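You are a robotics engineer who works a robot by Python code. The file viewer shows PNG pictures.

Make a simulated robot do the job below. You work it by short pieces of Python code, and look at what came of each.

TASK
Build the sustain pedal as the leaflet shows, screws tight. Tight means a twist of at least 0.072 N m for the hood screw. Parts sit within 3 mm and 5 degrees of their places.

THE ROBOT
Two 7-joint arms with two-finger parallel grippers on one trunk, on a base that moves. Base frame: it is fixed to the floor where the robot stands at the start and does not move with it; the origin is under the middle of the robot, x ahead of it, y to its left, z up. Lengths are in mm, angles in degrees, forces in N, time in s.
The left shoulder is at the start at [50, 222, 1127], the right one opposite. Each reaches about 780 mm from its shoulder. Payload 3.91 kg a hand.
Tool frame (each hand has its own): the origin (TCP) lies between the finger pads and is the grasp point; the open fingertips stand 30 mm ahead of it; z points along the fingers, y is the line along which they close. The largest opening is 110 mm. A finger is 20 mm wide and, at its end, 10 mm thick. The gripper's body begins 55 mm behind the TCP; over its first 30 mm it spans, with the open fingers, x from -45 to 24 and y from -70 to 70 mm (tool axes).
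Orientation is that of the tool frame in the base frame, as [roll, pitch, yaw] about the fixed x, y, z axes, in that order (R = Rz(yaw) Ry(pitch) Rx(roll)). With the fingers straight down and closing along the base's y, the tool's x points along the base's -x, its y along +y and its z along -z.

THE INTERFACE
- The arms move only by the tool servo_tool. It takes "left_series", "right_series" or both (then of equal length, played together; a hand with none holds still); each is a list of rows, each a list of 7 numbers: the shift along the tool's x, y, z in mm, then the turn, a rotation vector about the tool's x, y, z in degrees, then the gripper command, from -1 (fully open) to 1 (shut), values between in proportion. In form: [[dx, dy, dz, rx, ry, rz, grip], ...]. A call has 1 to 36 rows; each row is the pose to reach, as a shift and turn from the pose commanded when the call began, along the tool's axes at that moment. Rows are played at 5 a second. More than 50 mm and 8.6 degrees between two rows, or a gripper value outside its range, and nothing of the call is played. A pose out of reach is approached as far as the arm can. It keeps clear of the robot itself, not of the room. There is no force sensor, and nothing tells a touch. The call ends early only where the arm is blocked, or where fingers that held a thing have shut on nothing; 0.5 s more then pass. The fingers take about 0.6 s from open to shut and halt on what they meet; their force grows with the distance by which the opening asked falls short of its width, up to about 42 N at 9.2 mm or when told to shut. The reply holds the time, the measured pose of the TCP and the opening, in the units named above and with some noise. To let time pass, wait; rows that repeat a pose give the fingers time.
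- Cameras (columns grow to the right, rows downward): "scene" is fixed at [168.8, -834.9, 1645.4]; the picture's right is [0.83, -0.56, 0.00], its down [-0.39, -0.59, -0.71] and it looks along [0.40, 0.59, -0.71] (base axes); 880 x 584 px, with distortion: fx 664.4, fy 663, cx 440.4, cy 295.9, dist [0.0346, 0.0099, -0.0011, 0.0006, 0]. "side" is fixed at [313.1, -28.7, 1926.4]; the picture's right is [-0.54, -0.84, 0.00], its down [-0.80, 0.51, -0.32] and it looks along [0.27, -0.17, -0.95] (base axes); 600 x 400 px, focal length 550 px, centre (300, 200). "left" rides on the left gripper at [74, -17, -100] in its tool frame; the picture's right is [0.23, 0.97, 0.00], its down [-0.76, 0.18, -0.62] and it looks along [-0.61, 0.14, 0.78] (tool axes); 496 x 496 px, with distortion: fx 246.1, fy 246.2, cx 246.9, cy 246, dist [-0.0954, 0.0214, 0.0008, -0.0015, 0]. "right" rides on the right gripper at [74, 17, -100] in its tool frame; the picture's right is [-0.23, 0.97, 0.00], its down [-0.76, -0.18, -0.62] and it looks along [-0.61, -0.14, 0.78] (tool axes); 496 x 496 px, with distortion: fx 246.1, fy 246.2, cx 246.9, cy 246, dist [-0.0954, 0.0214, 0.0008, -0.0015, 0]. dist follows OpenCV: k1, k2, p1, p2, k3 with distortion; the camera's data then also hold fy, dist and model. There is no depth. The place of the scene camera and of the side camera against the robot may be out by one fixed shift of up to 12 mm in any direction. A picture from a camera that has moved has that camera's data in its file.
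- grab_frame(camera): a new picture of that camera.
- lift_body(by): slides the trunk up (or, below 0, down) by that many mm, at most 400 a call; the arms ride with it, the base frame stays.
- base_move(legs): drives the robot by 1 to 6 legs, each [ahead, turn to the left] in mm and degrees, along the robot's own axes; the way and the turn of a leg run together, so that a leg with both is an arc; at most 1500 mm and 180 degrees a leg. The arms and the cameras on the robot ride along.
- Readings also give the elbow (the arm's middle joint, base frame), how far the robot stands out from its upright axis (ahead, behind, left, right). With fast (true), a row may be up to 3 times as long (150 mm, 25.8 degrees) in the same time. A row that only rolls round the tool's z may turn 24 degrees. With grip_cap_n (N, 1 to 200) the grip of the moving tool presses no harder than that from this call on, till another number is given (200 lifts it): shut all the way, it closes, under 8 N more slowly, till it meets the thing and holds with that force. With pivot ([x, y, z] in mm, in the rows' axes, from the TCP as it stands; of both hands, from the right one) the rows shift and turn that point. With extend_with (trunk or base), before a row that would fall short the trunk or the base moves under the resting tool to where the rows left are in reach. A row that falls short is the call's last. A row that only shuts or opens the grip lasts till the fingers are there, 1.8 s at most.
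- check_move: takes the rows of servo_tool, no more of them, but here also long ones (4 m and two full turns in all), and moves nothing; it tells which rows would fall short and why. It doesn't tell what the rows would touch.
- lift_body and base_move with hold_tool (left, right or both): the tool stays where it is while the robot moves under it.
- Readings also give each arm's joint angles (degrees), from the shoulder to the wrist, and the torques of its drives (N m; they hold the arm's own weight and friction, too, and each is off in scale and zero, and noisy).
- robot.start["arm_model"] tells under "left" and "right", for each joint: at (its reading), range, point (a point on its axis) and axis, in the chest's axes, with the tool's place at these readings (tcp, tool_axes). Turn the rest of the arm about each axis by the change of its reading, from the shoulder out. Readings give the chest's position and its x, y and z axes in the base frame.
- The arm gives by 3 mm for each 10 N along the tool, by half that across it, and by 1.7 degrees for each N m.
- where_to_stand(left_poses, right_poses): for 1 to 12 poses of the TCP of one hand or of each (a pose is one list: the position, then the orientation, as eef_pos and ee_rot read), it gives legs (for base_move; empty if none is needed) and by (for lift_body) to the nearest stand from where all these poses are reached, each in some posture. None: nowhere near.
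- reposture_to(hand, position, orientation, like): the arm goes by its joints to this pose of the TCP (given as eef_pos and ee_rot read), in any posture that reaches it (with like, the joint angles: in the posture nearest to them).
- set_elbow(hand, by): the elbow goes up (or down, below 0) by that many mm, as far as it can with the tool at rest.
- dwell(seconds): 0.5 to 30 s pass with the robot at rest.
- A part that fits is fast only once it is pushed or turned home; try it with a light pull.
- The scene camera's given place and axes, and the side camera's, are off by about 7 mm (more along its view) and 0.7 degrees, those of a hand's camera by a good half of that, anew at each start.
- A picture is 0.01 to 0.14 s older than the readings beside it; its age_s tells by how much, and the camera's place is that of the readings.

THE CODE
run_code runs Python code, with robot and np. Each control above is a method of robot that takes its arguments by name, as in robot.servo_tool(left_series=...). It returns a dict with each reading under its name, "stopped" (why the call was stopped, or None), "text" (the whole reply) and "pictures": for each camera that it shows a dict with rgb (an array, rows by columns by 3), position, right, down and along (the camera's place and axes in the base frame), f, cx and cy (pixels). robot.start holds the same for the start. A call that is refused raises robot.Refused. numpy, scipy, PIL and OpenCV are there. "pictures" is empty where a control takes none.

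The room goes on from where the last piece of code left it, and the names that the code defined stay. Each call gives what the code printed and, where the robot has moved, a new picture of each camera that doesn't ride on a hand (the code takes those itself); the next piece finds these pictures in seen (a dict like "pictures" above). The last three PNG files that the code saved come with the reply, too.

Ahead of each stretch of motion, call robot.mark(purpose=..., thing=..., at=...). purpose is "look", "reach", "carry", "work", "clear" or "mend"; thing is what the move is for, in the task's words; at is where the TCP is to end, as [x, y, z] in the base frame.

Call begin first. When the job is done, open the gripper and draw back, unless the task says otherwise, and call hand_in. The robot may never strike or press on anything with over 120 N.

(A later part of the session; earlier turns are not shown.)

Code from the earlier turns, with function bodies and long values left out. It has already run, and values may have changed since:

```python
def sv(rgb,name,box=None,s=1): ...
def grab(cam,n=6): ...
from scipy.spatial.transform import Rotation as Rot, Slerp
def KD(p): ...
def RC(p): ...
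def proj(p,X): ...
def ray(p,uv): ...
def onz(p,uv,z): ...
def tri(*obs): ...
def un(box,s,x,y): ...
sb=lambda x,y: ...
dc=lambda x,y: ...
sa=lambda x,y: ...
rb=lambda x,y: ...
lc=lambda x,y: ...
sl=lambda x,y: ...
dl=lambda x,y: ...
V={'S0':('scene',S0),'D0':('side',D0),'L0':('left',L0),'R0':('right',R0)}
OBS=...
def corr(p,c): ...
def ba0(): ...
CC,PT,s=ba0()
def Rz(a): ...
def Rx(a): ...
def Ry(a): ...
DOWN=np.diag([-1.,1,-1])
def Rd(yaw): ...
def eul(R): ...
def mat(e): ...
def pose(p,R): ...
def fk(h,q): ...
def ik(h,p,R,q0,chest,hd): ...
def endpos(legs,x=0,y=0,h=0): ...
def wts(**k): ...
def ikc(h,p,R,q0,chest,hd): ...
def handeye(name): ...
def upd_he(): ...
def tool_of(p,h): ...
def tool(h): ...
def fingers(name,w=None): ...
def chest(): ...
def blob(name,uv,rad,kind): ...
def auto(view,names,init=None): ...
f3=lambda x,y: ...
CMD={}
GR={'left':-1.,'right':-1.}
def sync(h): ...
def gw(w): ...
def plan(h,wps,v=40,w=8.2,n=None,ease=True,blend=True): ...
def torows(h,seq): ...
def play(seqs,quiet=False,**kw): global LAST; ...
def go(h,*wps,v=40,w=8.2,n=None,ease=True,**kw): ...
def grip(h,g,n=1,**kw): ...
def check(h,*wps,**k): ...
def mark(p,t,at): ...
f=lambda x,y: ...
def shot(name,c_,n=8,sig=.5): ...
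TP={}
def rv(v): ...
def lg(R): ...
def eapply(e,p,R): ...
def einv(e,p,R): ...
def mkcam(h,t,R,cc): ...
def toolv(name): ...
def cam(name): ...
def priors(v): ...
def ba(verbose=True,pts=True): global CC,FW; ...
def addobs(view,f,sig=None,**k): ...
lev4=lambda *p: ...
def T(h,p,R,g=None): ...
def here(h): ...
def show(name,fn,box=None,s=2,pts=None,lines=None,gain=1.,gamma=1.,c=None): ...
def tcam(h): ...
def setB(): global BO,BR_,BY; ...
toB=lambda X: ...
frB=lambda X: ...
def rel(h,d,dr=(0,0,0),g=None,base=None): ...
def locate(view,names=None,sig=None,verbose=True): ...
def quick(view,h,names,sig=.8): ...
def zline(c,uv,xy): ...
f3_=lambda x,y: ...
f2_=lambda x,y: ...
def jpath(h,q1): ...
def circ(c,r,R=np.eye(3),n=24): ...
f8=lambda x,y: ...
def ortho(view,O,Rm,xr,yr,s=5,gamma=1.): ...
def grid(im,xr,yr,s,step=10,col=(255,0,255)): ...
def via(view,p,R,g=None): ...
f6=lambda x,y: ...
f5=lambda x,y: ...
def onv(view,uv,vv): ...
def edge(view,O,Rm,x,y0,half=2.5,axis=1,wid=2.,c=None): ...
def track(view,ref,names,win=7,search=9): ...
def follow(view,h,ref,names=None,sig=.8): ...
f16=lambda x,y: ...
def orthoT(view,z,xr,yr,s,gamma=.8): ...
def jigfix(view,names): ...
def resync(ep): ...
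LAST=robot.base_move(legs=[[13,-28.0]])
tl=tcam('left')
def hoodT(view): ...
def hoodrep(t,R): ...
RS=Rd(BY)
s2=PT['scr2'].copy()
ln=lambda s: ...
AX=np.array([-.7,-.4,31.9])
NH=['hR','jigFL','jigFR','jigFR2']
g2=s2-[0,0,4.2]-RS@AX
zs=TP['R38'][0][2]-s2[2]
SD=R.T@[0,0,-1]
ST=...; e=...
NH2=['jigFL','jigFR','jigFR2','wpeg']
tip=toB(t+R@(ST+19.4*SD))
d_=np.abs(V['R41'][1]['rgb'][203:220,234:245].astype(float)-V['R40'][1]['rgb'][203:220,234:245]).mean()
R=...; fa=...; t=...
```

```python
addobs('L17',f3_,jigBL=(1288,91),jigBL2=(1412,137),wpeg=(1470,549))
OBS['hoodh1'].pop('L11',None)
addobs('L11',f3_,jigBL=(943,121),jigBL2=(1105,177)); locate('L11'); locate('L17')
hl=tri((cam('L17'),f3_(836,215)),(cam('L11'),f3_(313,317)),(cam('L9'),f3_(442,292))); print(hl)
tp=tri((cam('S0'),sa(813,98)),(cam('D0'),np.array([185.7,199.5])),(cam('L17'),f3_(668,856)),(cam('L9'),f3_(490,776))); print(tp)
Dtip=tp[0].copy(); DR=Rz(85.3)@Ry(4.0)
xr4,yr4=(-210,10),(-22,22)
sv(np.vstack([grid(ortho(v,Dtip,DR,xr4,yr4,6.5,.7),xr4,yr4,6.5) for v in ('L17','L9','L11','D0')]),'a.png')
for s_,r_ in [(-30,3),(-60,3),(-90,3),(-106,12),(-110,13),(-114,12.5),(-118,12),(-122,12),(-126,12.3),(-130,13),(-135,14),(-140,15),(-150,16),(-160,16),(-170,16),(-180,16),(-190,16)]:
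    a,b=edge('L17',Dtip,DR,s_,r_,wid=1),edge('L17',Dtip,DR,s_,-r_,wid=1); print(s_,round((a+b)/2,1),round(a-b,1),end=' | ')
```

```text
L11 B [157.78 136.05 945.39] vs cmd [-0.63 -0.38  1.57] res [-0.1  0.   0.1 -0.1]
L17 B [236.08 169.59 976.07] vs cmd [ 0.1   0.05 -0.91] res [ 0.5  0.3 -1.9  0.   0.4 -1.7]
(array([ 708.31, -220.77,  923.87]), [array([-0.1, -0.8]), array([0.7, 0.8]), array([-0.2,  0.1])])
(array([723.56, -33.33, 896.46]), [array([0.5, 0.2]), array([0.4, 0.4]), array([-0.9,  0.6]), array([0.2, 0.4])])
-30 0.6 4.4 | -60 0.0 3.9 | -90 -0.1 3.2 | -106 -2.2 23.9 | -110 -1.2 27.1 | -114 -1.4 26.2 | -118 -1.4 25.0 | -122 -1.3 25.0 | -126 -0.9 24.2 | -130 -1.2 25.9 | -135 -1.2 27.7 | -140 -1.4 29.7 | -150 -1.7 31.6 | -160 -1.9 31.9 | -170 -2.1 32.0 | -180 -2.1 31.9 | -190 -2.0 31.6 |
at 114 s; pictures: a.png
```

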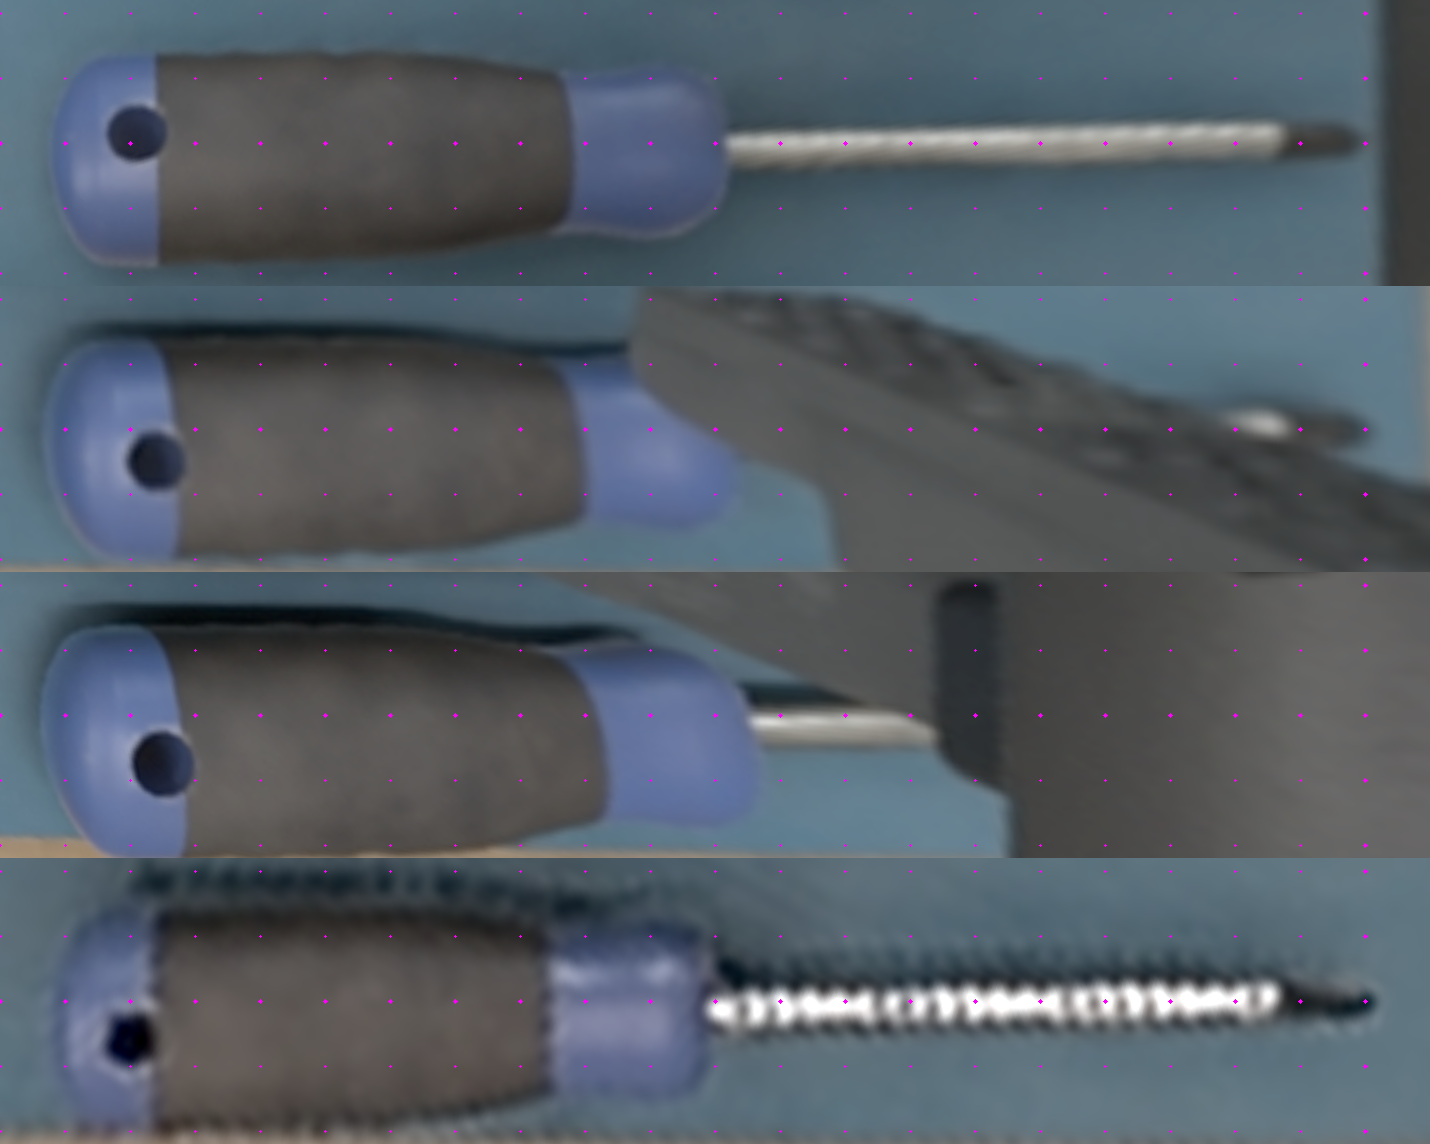

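```python
Dtip=np.array([723.4,-33.3,895.8]); DR=Rz(86.0)@Ry(3.7); RDg=DR@DOWN
gd=Dtip+DR@[-120,0,21.]
mark('reach','screwdriver',gd)
sL=plan('left',[via('L17',gd,RDg,gw(44))],v=14)
sR=[(CMD['right'][0]+[0,0,.6],CMD['right'][1],gw(18))]*3; GR['right']=gw(18)
sR+=plan('right',[rel('right',[0,0,30],g=gw(30))],v=15)
play({'left':sL,'right':sR})
t,R=follow('R43','right','R40',NH2)
shot('L18','left',sig=.8)
grip('left',1.,grip_cap_n=200)
shot('L19','left',sig=.8); DRV_CMD=CMD['left']
show('R43','a.png',(210,155,340,220),10,lines=[circ(frB([0,21.8,942.5]),4.5),circ(frB([0,-22,942.5]),4.5)],gamma=.7)
sv(np.vstack([grid(orthoT(v,21,(-60,100),(-22,22),8,.7),(-60,100),(-22,22),8) for v in ('L18','L19')]),'b.png')
```

```text
left t 115.7 pos [ 714.72 -149.48  926.02] err [-0.32  1.97  0.61] rot err [-0.17  0.1  -0.27] w 44.3 
   q [96.5, 32.1, -110.2, 47.8, 109.2, -79.9, 114.2] tau [23.48, -0.07, 3.58, -1.14, -0.16, -0.04, -0.04]
right t 115.7 pos [ 467.97 -317.61  998.13] err [ 0.1   0.43 -0.2 ] rot err [ 0.34  0.18 -0.13] w 29.9 
   q [99.6, 0.5, -89.8, 82.9, -80.6, 91.7, -108.9] tau [10.16, 0.68, 4.64, -1.43, 0.02, -0.03, -0.06]
R43 B [ -1.05 -21.32 998.27] vs cmd [-1.    0.83 -0.07] res [-1.   0.1  0.1 -0.1  0.2  0.1  0.2 -0.5]
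left t 116.5 pos [ 714.93 -150.57  926.95] err [-0.11  0.88  1.53] rot err [-0.05  0.   -0.22] w 27.0 
   q [96.6, 32.1, -110.3, 48.1, 108.9, -79.8, 114.5] tau [22.02, -0.69, 3.37, -1.59, -0.21, -0.18, -0.04]
at 117 s; pictures: scene, side, a.png, b.png
```

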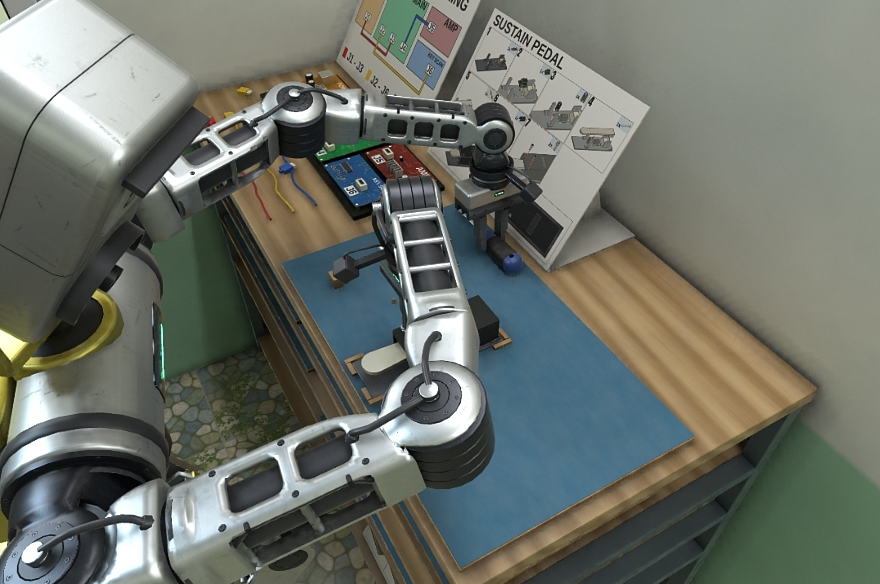

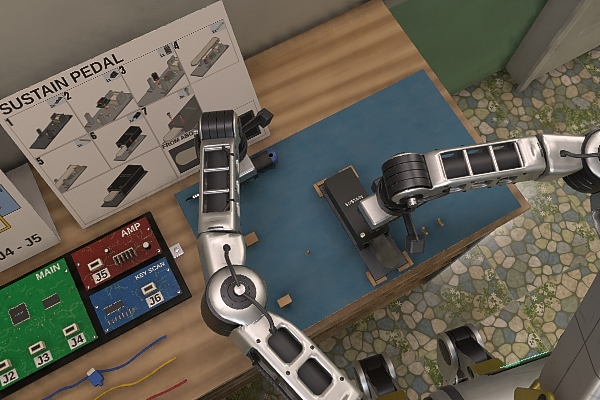

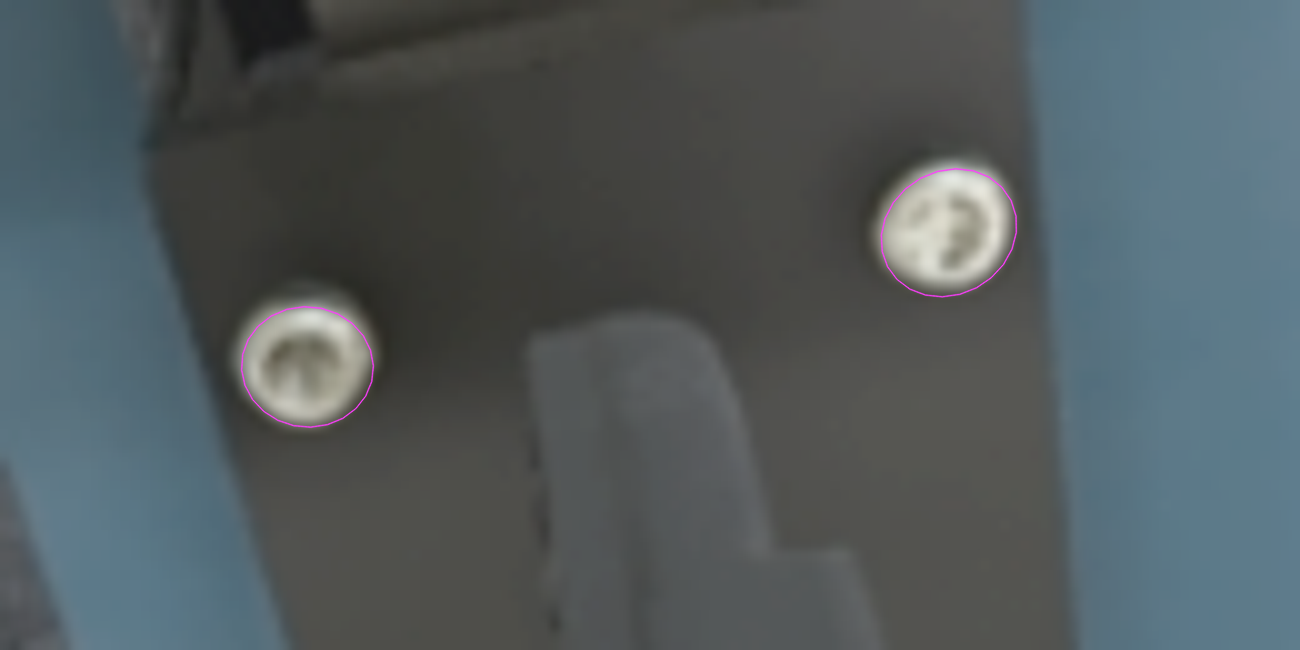

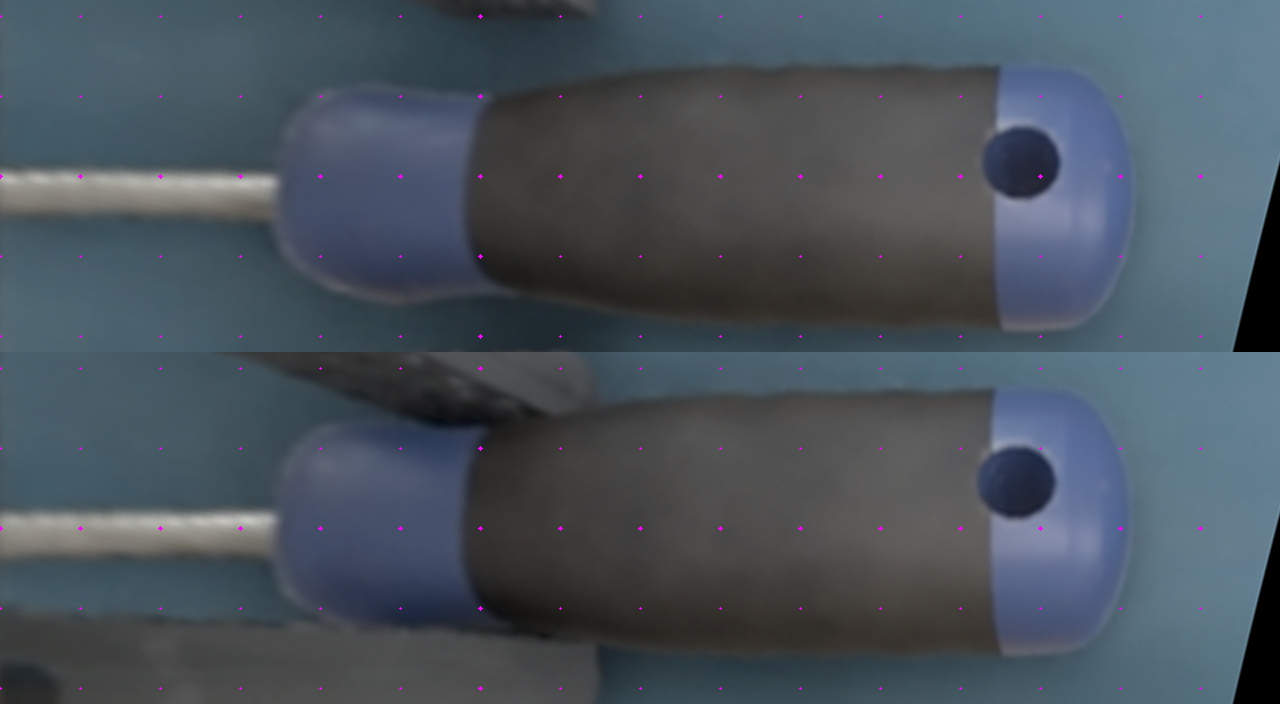

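```python
mark('carry','screwdriver',gd+[0,0,105])
LAST=robot.lift_body(by=105); print(LAST['text'])
resync('4')
shot('L20','left',sig=.8)
def Rside(az):
    z=np.array([np.cos(np.radians(az)),np.sin(np.radians(az)),0]); x=np.array([0,0,1.]); return np.c_[x,np.cross(z,x),z]
RLH=Rside(BY-90); HOP=frB([0,0,1100])
pl=HOP+BR_@[65,0,0]-RLH@[0,0,21]
wl=[([660,-175,1075],Slerp([0,1],Rot.from_matrix([CMD['left'][1],RLH]))(.35).as_matrix()),(pl,RLH)]
check('left',*wl); check('left',*wl,(HOP-RLH@[0,0,21],RLH))
wr=[(HOP+[0,0,57],RS,gw(60))]
check('right',*wr)
sv(np.vstack([grid(orthoT(v,21,(-60,100),(-22,22),8,.7),(-60,100),(-22,22),8) for v in ('L19','L20')]),'b.png')
```

```text
t: 118.4
left_eef_pos: [716.4, -150.5, 1029.1]
left_ee_rot: [-180.0, -3.7, -94.2]
left_width: 27.0
left_joint angles: [97.1, 31.8, -111.7, 47.8, 110.1, -79.4, 114.2]
left_joint torques: [23.78, 0.09, 4.0, -1.06, -0.09, -0.07, 0.03]
left_elbow: [457.8, -19.2, 1256.4]
right_eef_pos: [466.6, -317.3, 1103.0]
right_ee_rot: [-179.8, -0.2, 176.0]
right_width: 29.9
right_joint angles: [99.7, 0.5, -90.1, 82.9, -80.4, 91.5, -108.9]
right_joint torques: [11.17, 1.0, 4.95, -1.27, 0.17, 0.08, -0.03]
right_elbow: [335.6, -573.2, 1283.4]
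trunk travel left (down, up): [-474.0, 8.0]
robot x, y, heading: [58.0, -283.4, -15.3]
stands out: [655.0, 293.0, 430.0, 293.0]
chest position: [59.8, -284.8, 1232.8]
chest axes: [[0.9641, -0.2656, -0.0003], [0.2656, 0.9641, -0.0001], [0.0004, 0.0001, 1.0]]
every row is in reach
every row is in reach
every row is in reach
at 118 s; pictures: scene, side, b.png
```

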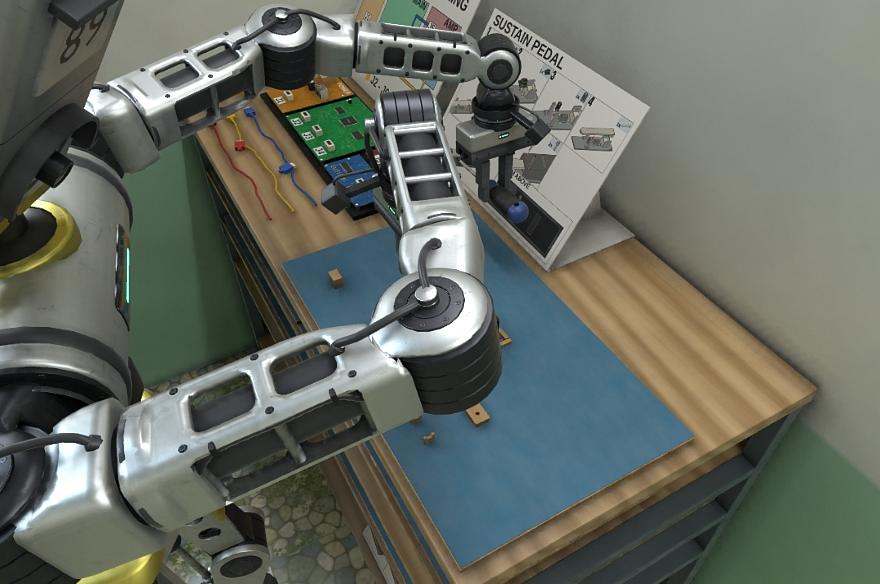

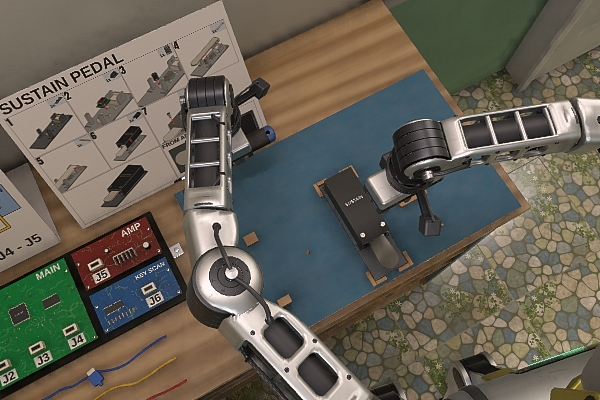

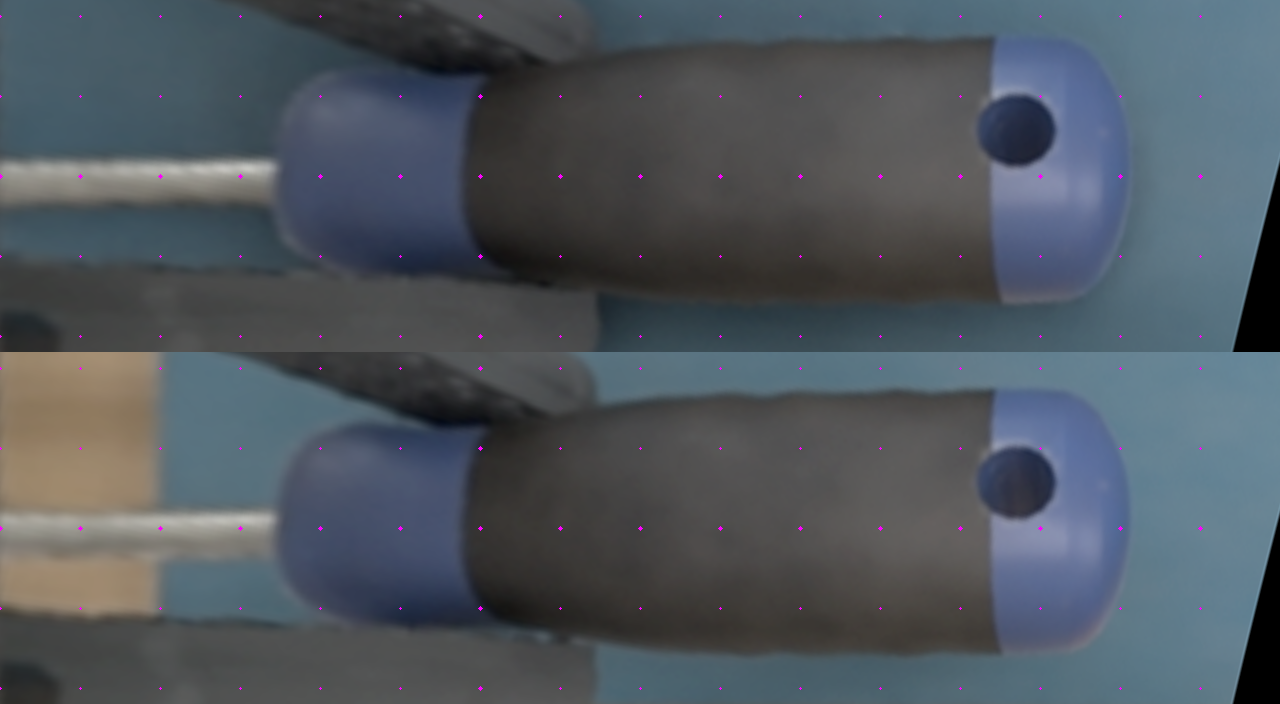

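```python
mark('carry','screwdriver',HOP-RLH@[0,0,21])
play({'left':plan('left',wl,v=35,w=7.5),'right':plan('right',wr,v=20)})
print(LAST['left_elbow'],LAST['right_elbow'])
shot('L21','left',sig=.8); t,R=follow('R44','right','R40',NH2); shot('S3','scene'); shot('D3','side')
tL,RL_=toolv('L21'); axl=[tL+RL_@[-120,-1.5,21],tL+RL_@[81,1,21]]
show('L21','a.png',(0,0,496,330),2.5,lines=[axl]+fingers('R44'),gamma=.8)
show('R44','b.png',(100,50,400,330),4,lines=[axl],gamma=.8)
show('S3','c.png',(330,60,560,400),3.5,lines=[axl],gamma=.8)
```

```text
left t 121.5 pos [ 534.92 -278.99 1100.94] err [-0.7   0.26  0.94] rot err [ 0.05 -0.19  0.46] w 27.0 
   q [47.1, 60.1, -59.7, 101.4, 163.3, -41.7, 84.0] tau [15.12, 2.99, 4.71, 1.73, 0.44, -0.05, -0.09]
right t 121.5 pos [ 469.31 -296.04 1156.57] err [-0.07 -0.1  -0.43] rot err [-0.08 -0.03  0.09] w 60.3 
   q [104.7, -4.0, -85.8, 76.0, -76.4, 96.7, -110.3] tau [11.11, 1.7, 4.69, -1.85, 0.15, 0.05, -0.06]
[357.0, 121.2, 1129.4] [333.9, -550.1, 1308.2]
  lost wpeg 0.69959897
  lost wpeg 0.6986439
R44 B [  -0.01   -0.19 1156.32] vs cmd [-0.01 -0.19 -0.68] res [-0.6  0.1  0.4  0.1  0.1 -0.4]
at 121 s; pictures: scene, side, a.png, b.png, c.png
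```

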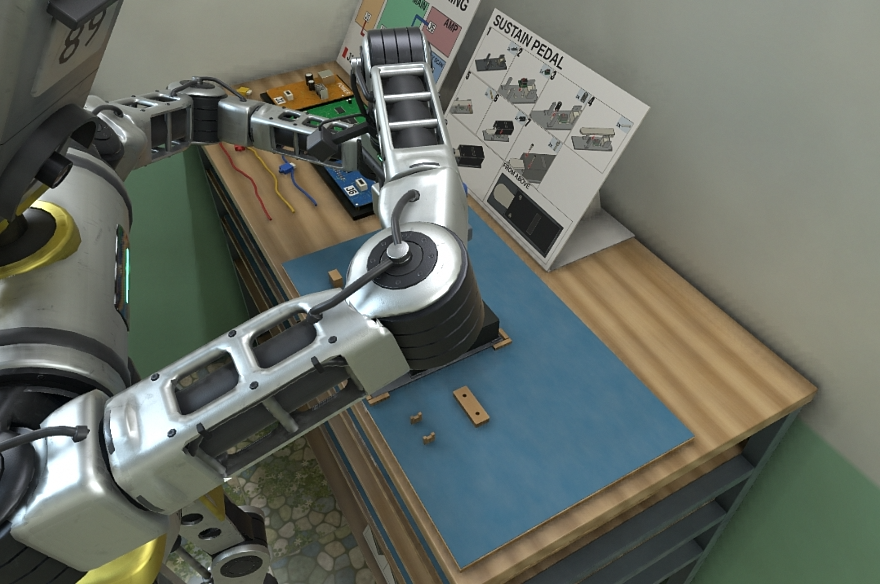

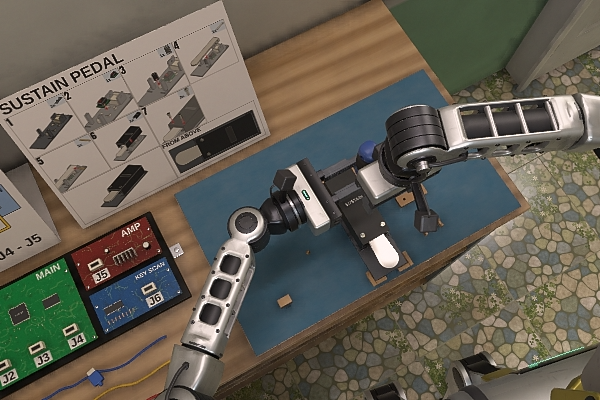

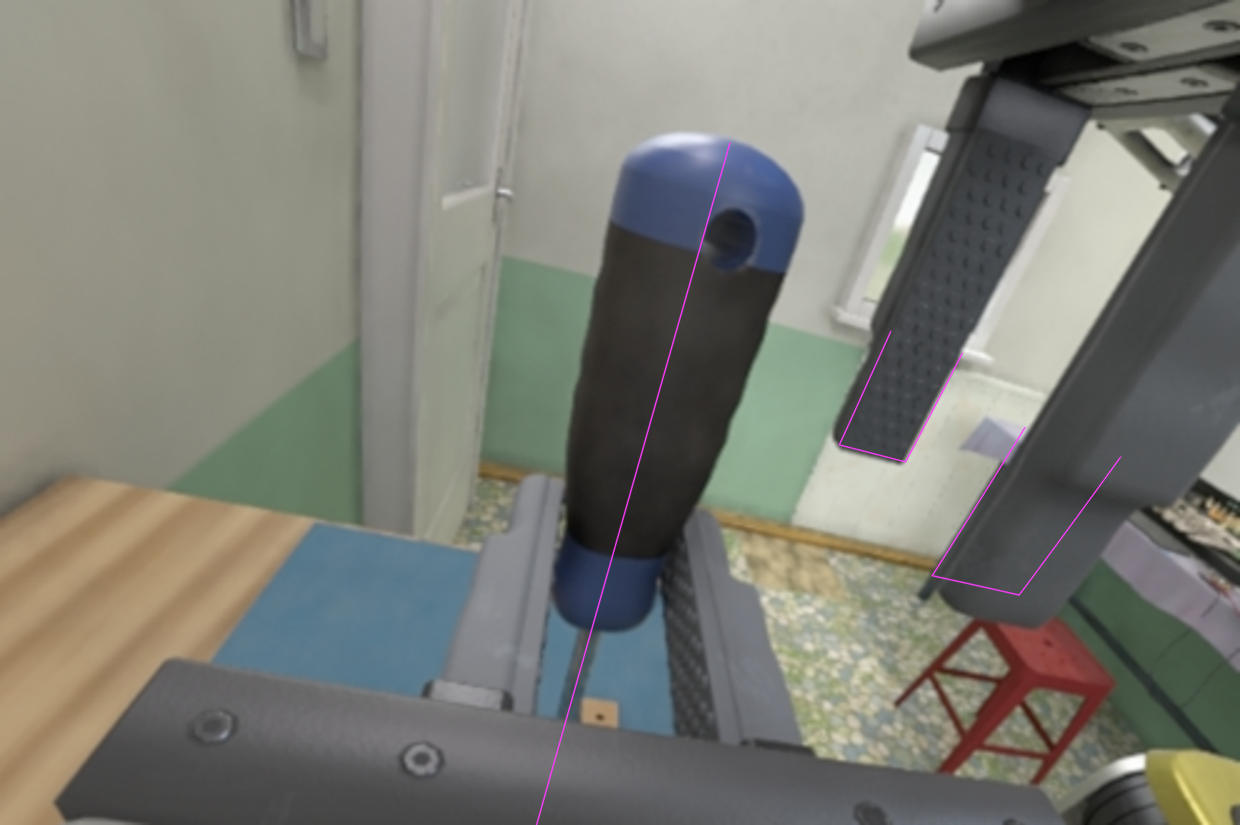

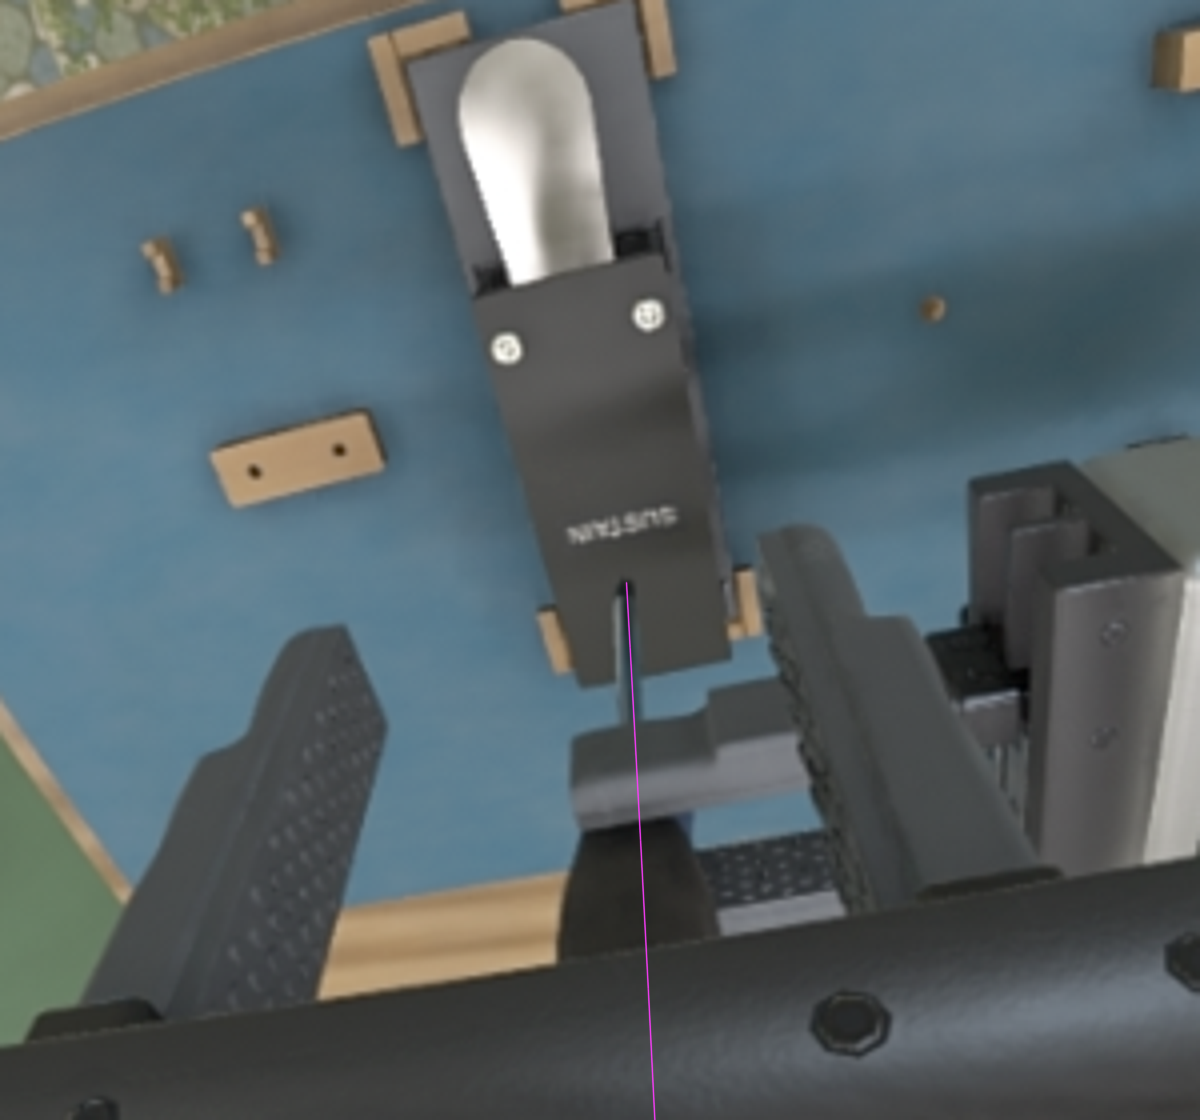

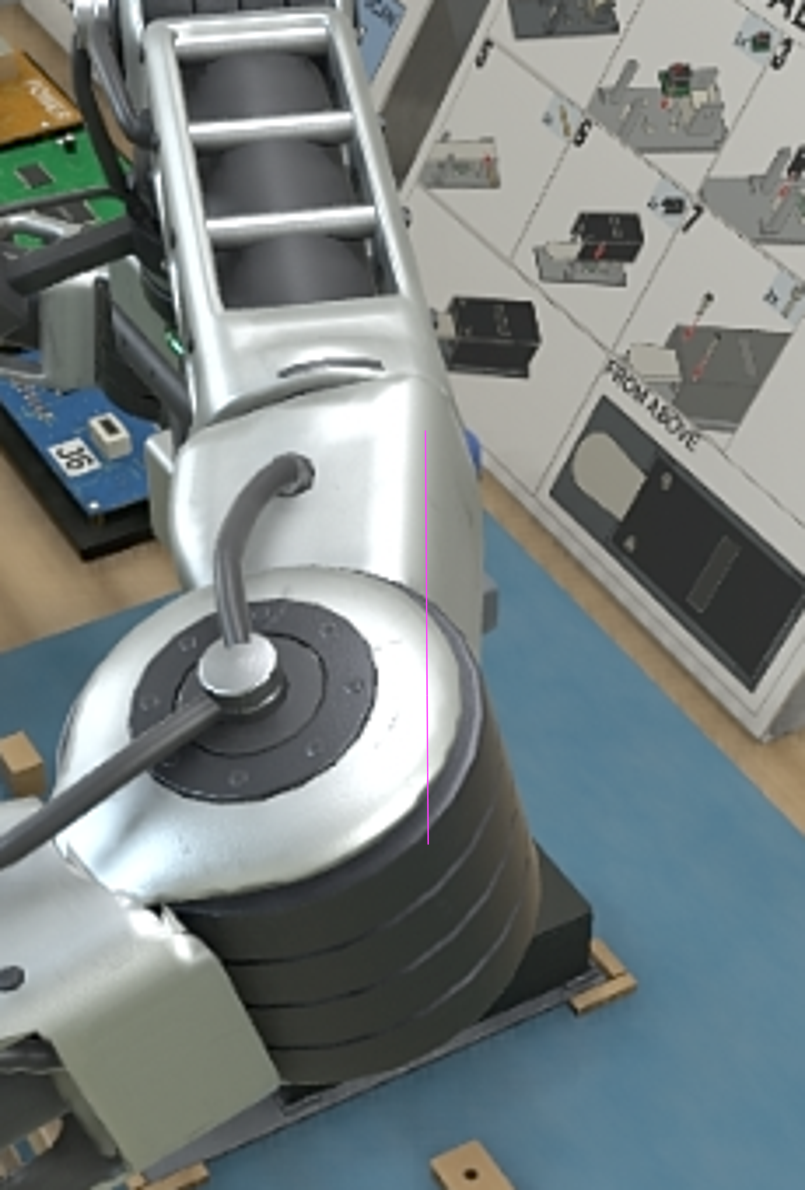

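```python
cs=[]
for x,r_ in ((-50,3),(-35,3),(30,15.5),(45,16),(60,16),(70,16)):
    a,b=edge('L19',[0,0,21],np.eye(3),x,r_,c=tl),edge('L19',[0,0,21],np.eye(3),x,-r_,c=tl); cs.append((x,(a+b)/2)); print(x,(a+b)/2,a-b)
pf_=np.polyfit(*np.array(cs).T,1); print(pf_)
DA=np.array([0,pf_[1],21.]); DD=np.array([1,pf_[0],0]); DD/=np.linalg.norm(DD)
RLH2=Rot.align_vectors([[0,0,1]],[RLH@DD])[0].as_matrix()@RLH
tR,RR=TP['R44']; ax0=tR+RR@[AX[0],AX[1],57]
go('left',(ax0-RLH2@DA,RLH2),v=14)
shot('L22','left',sig=.8); t,R=follow('R45','right','R44',['jigFL','jigFR','jigFR2'])
tR,RR=TP['R45']; axr=[tR+RR@[AX[0],AX[1],-30],tR+RR@[AX[0],AX[1],177]]
show('L22','a.png',(150,0,420,300),4,lines=[axr]+fingers('R45'),gamma=.7)
show('R45','b.png',(160,90,340,300),5.5,lines=[axr],gamma=.7)
print(tool('left')[1]@DD,tool('right')[1][:,2],mat(LAST['left_ee_rot'])@DD,mat(LAST['right_ee_rot'])[:,2])
```

```text
-50 -0.565 4.59
-35 -0.255 3.87
30 0.7449999999999992 32.45
45 0.6749999999999998 32.79
60 0.9199999999999999 32.84
70 -0.040000000000000036 31.439999999999998
[0.01 0.07]
left t 123.1 pos [ 470.86 -276.34 1099.7 ] err [-0.53 -0.55  0.38] rot err [0.1  0.02 0.1 ] w 27.0 
   q [26.1, 62.7, -41.1, 116.4, 152.1, -36.6, 91.7] tau [11.36, 4.14, 4.16, 1.58, 0.31, -0.02, -0.05]
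R45 B [   0.11   -0.14 1157.1 ] vs cmd [ 0.11 -0.14  0.1 ] res [-0.5  0.1  0.4  0.2  0.2 -0.5]
[ 0. -0.  1.] [-0. -0. -1.] [ 0. -0.  1.] [-0.   -0.01 -1.  ]
at 123 s; pictures: scene, side, a.png, b.png
```

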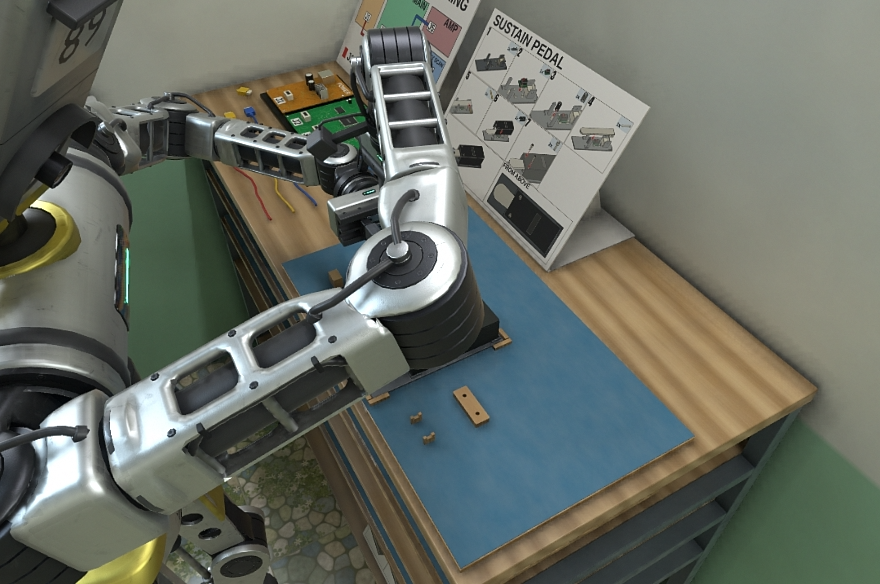

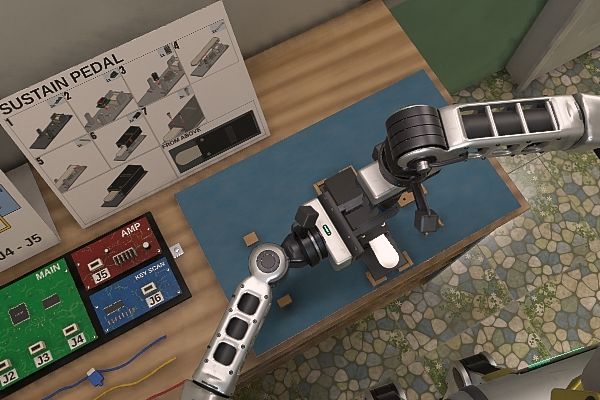

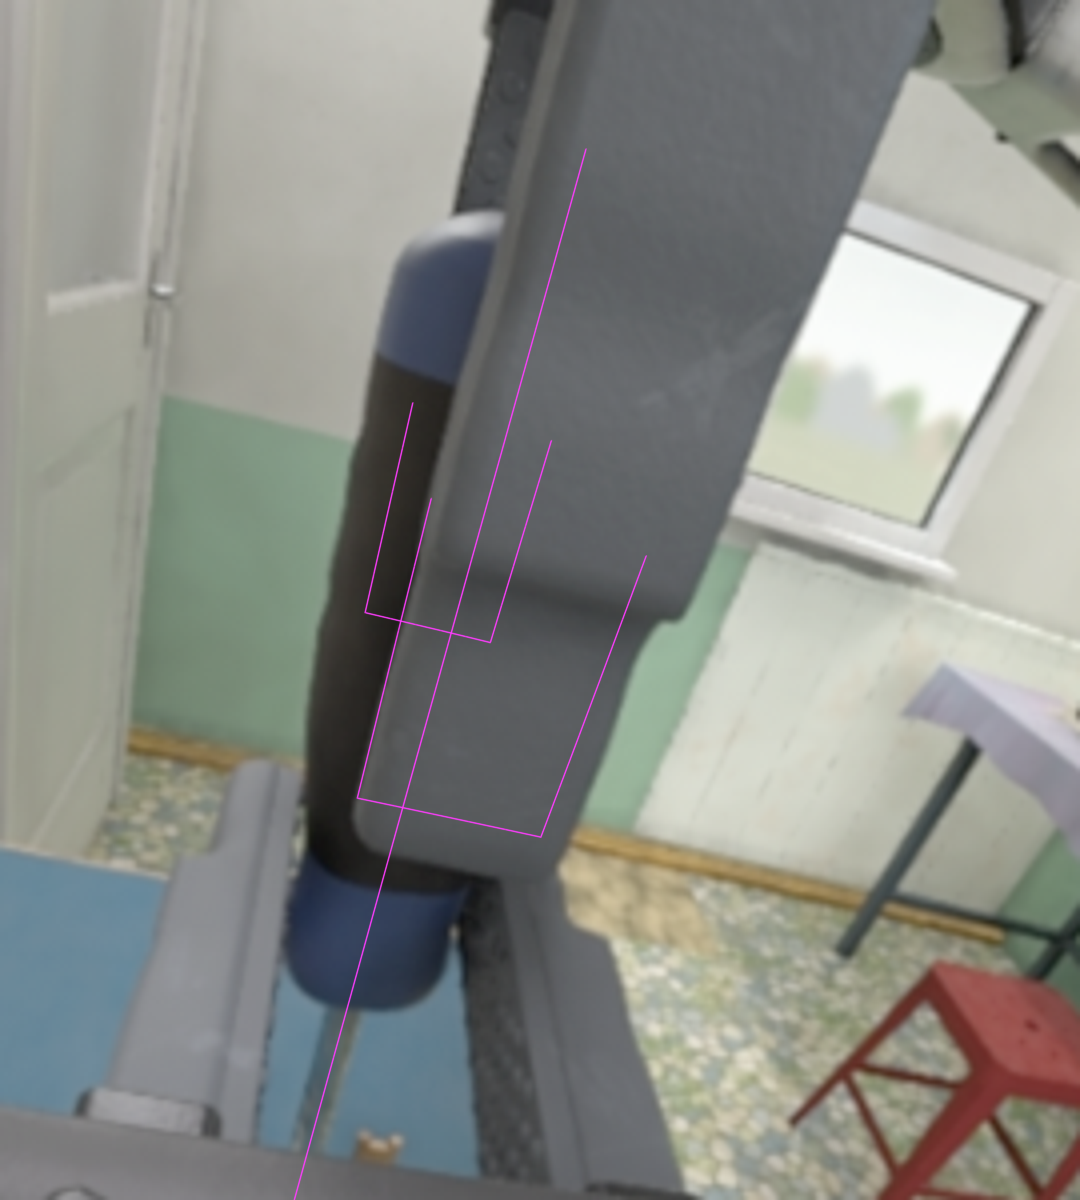

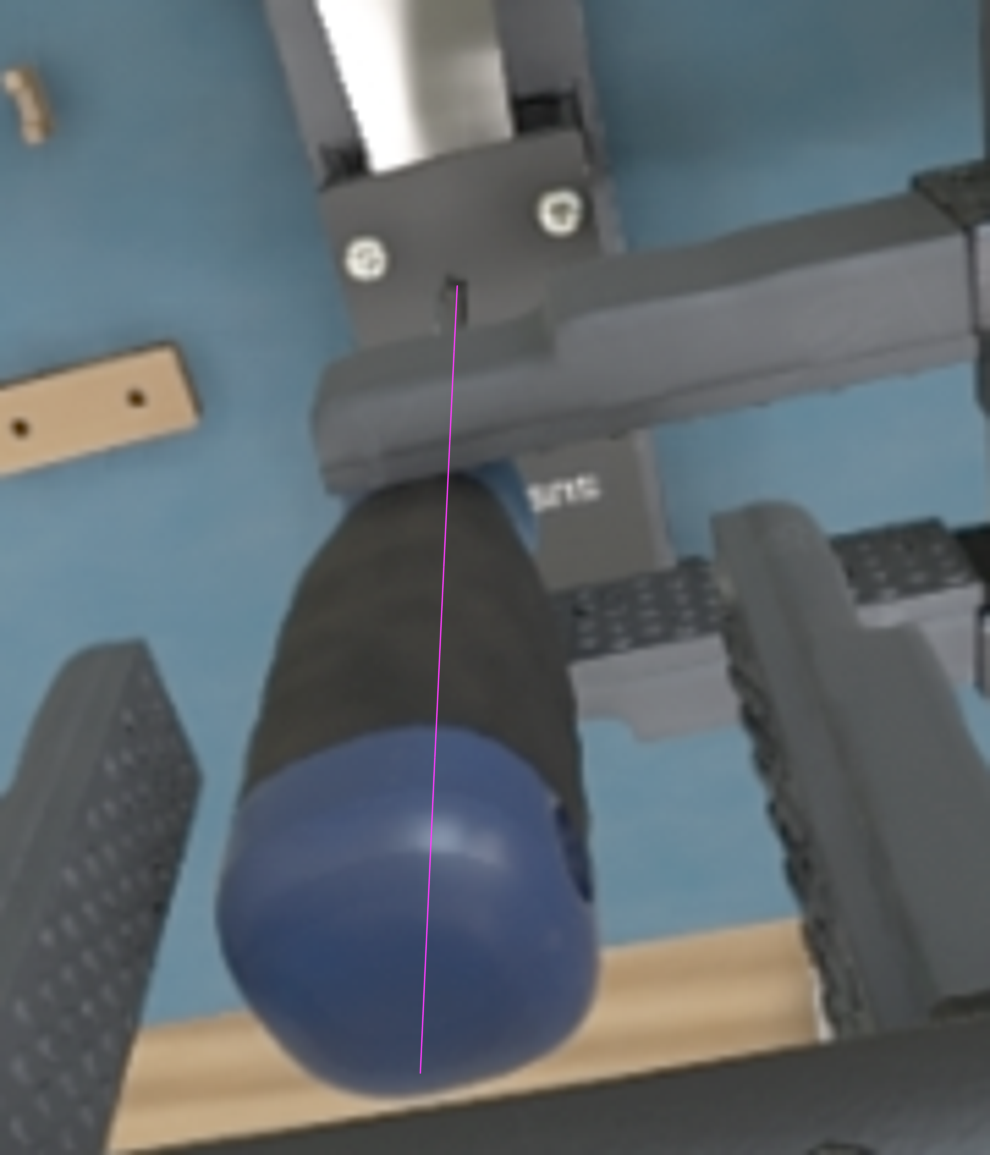

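```python
mark('reach','screwdriver',CMD['right'][0])
go('right',rel('right',[0,-1.0,0],g=gw(38)),n=2,quiet=True)
grip('right',1.,grip_cap_n=200)
HO_CMD={h:CMD[h] for h in CMD}
if 26<LAST['right_width']<36:
    wl=[rel('left',[0,30,-12]),rel('left',[0,55,-100])]
    mark('clear','screwdriver',wl[-1][0])
    grip('left',gw(56),quiet=True)
    check('left',*wl)
    go('left',*wl,v=25); print(LAST['left_elbow'])
    shot('L23','left',sig=.8); t,R=follow('R46','right','R44',['jigFL','jigFR','jigFR2'])
    axr=[t+R@[AX[0],AX[1],-30],t+R@[AX[0],AX[1],177]]
    fb=show('L23','a.png',(0,0,496,330),3,lines=[axr],pts=[PT[n] for n in PT if n[:3] in('jig','wpe')]+[frB([0,21.8,942.5]),frB([0,-22,942.5])],gamma=.7)
    show('R46','b.png',(190,100,300,210),9,lines=[axr],gamma=.7)
```

```text
right t 124.8 pos [ 468.73 -297.68 1157.92] err [-0.59 -0.74  0.92] rot err [-0.12  0.18  0.03] w 28.7 
   q [104.8, -3.9, -85.7, 76.1, -76.4, 96.9, -110.4] tau [10.65, 2.11, 4.49, -1.24, 0.1, -0.14, -0.09]
every row is in reach
left t 127.1 pos [ 476.01 -221.03 1000.46] err [ 1.01 -0.12  1.15] rot err [0.09 0.16 0.05] w 55.7 
   q [2.0, 51.8, -20.4, 102.4, 142.8, -56.1, 83.6] tau [9.75, 4.79, 3.34, 2.79, 0.41, -0.06, 0.05]
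[251.9, 129.7, 1044.0]
R46 B [   0.25   -1.72 1156.43] vs cmd [ 0.25 -0.72 -0.57] res [-0.4  0.1  0.4  0.1  0.1 -0.3]
at 127 s; pictures: scene, side, a.png, b.png
```

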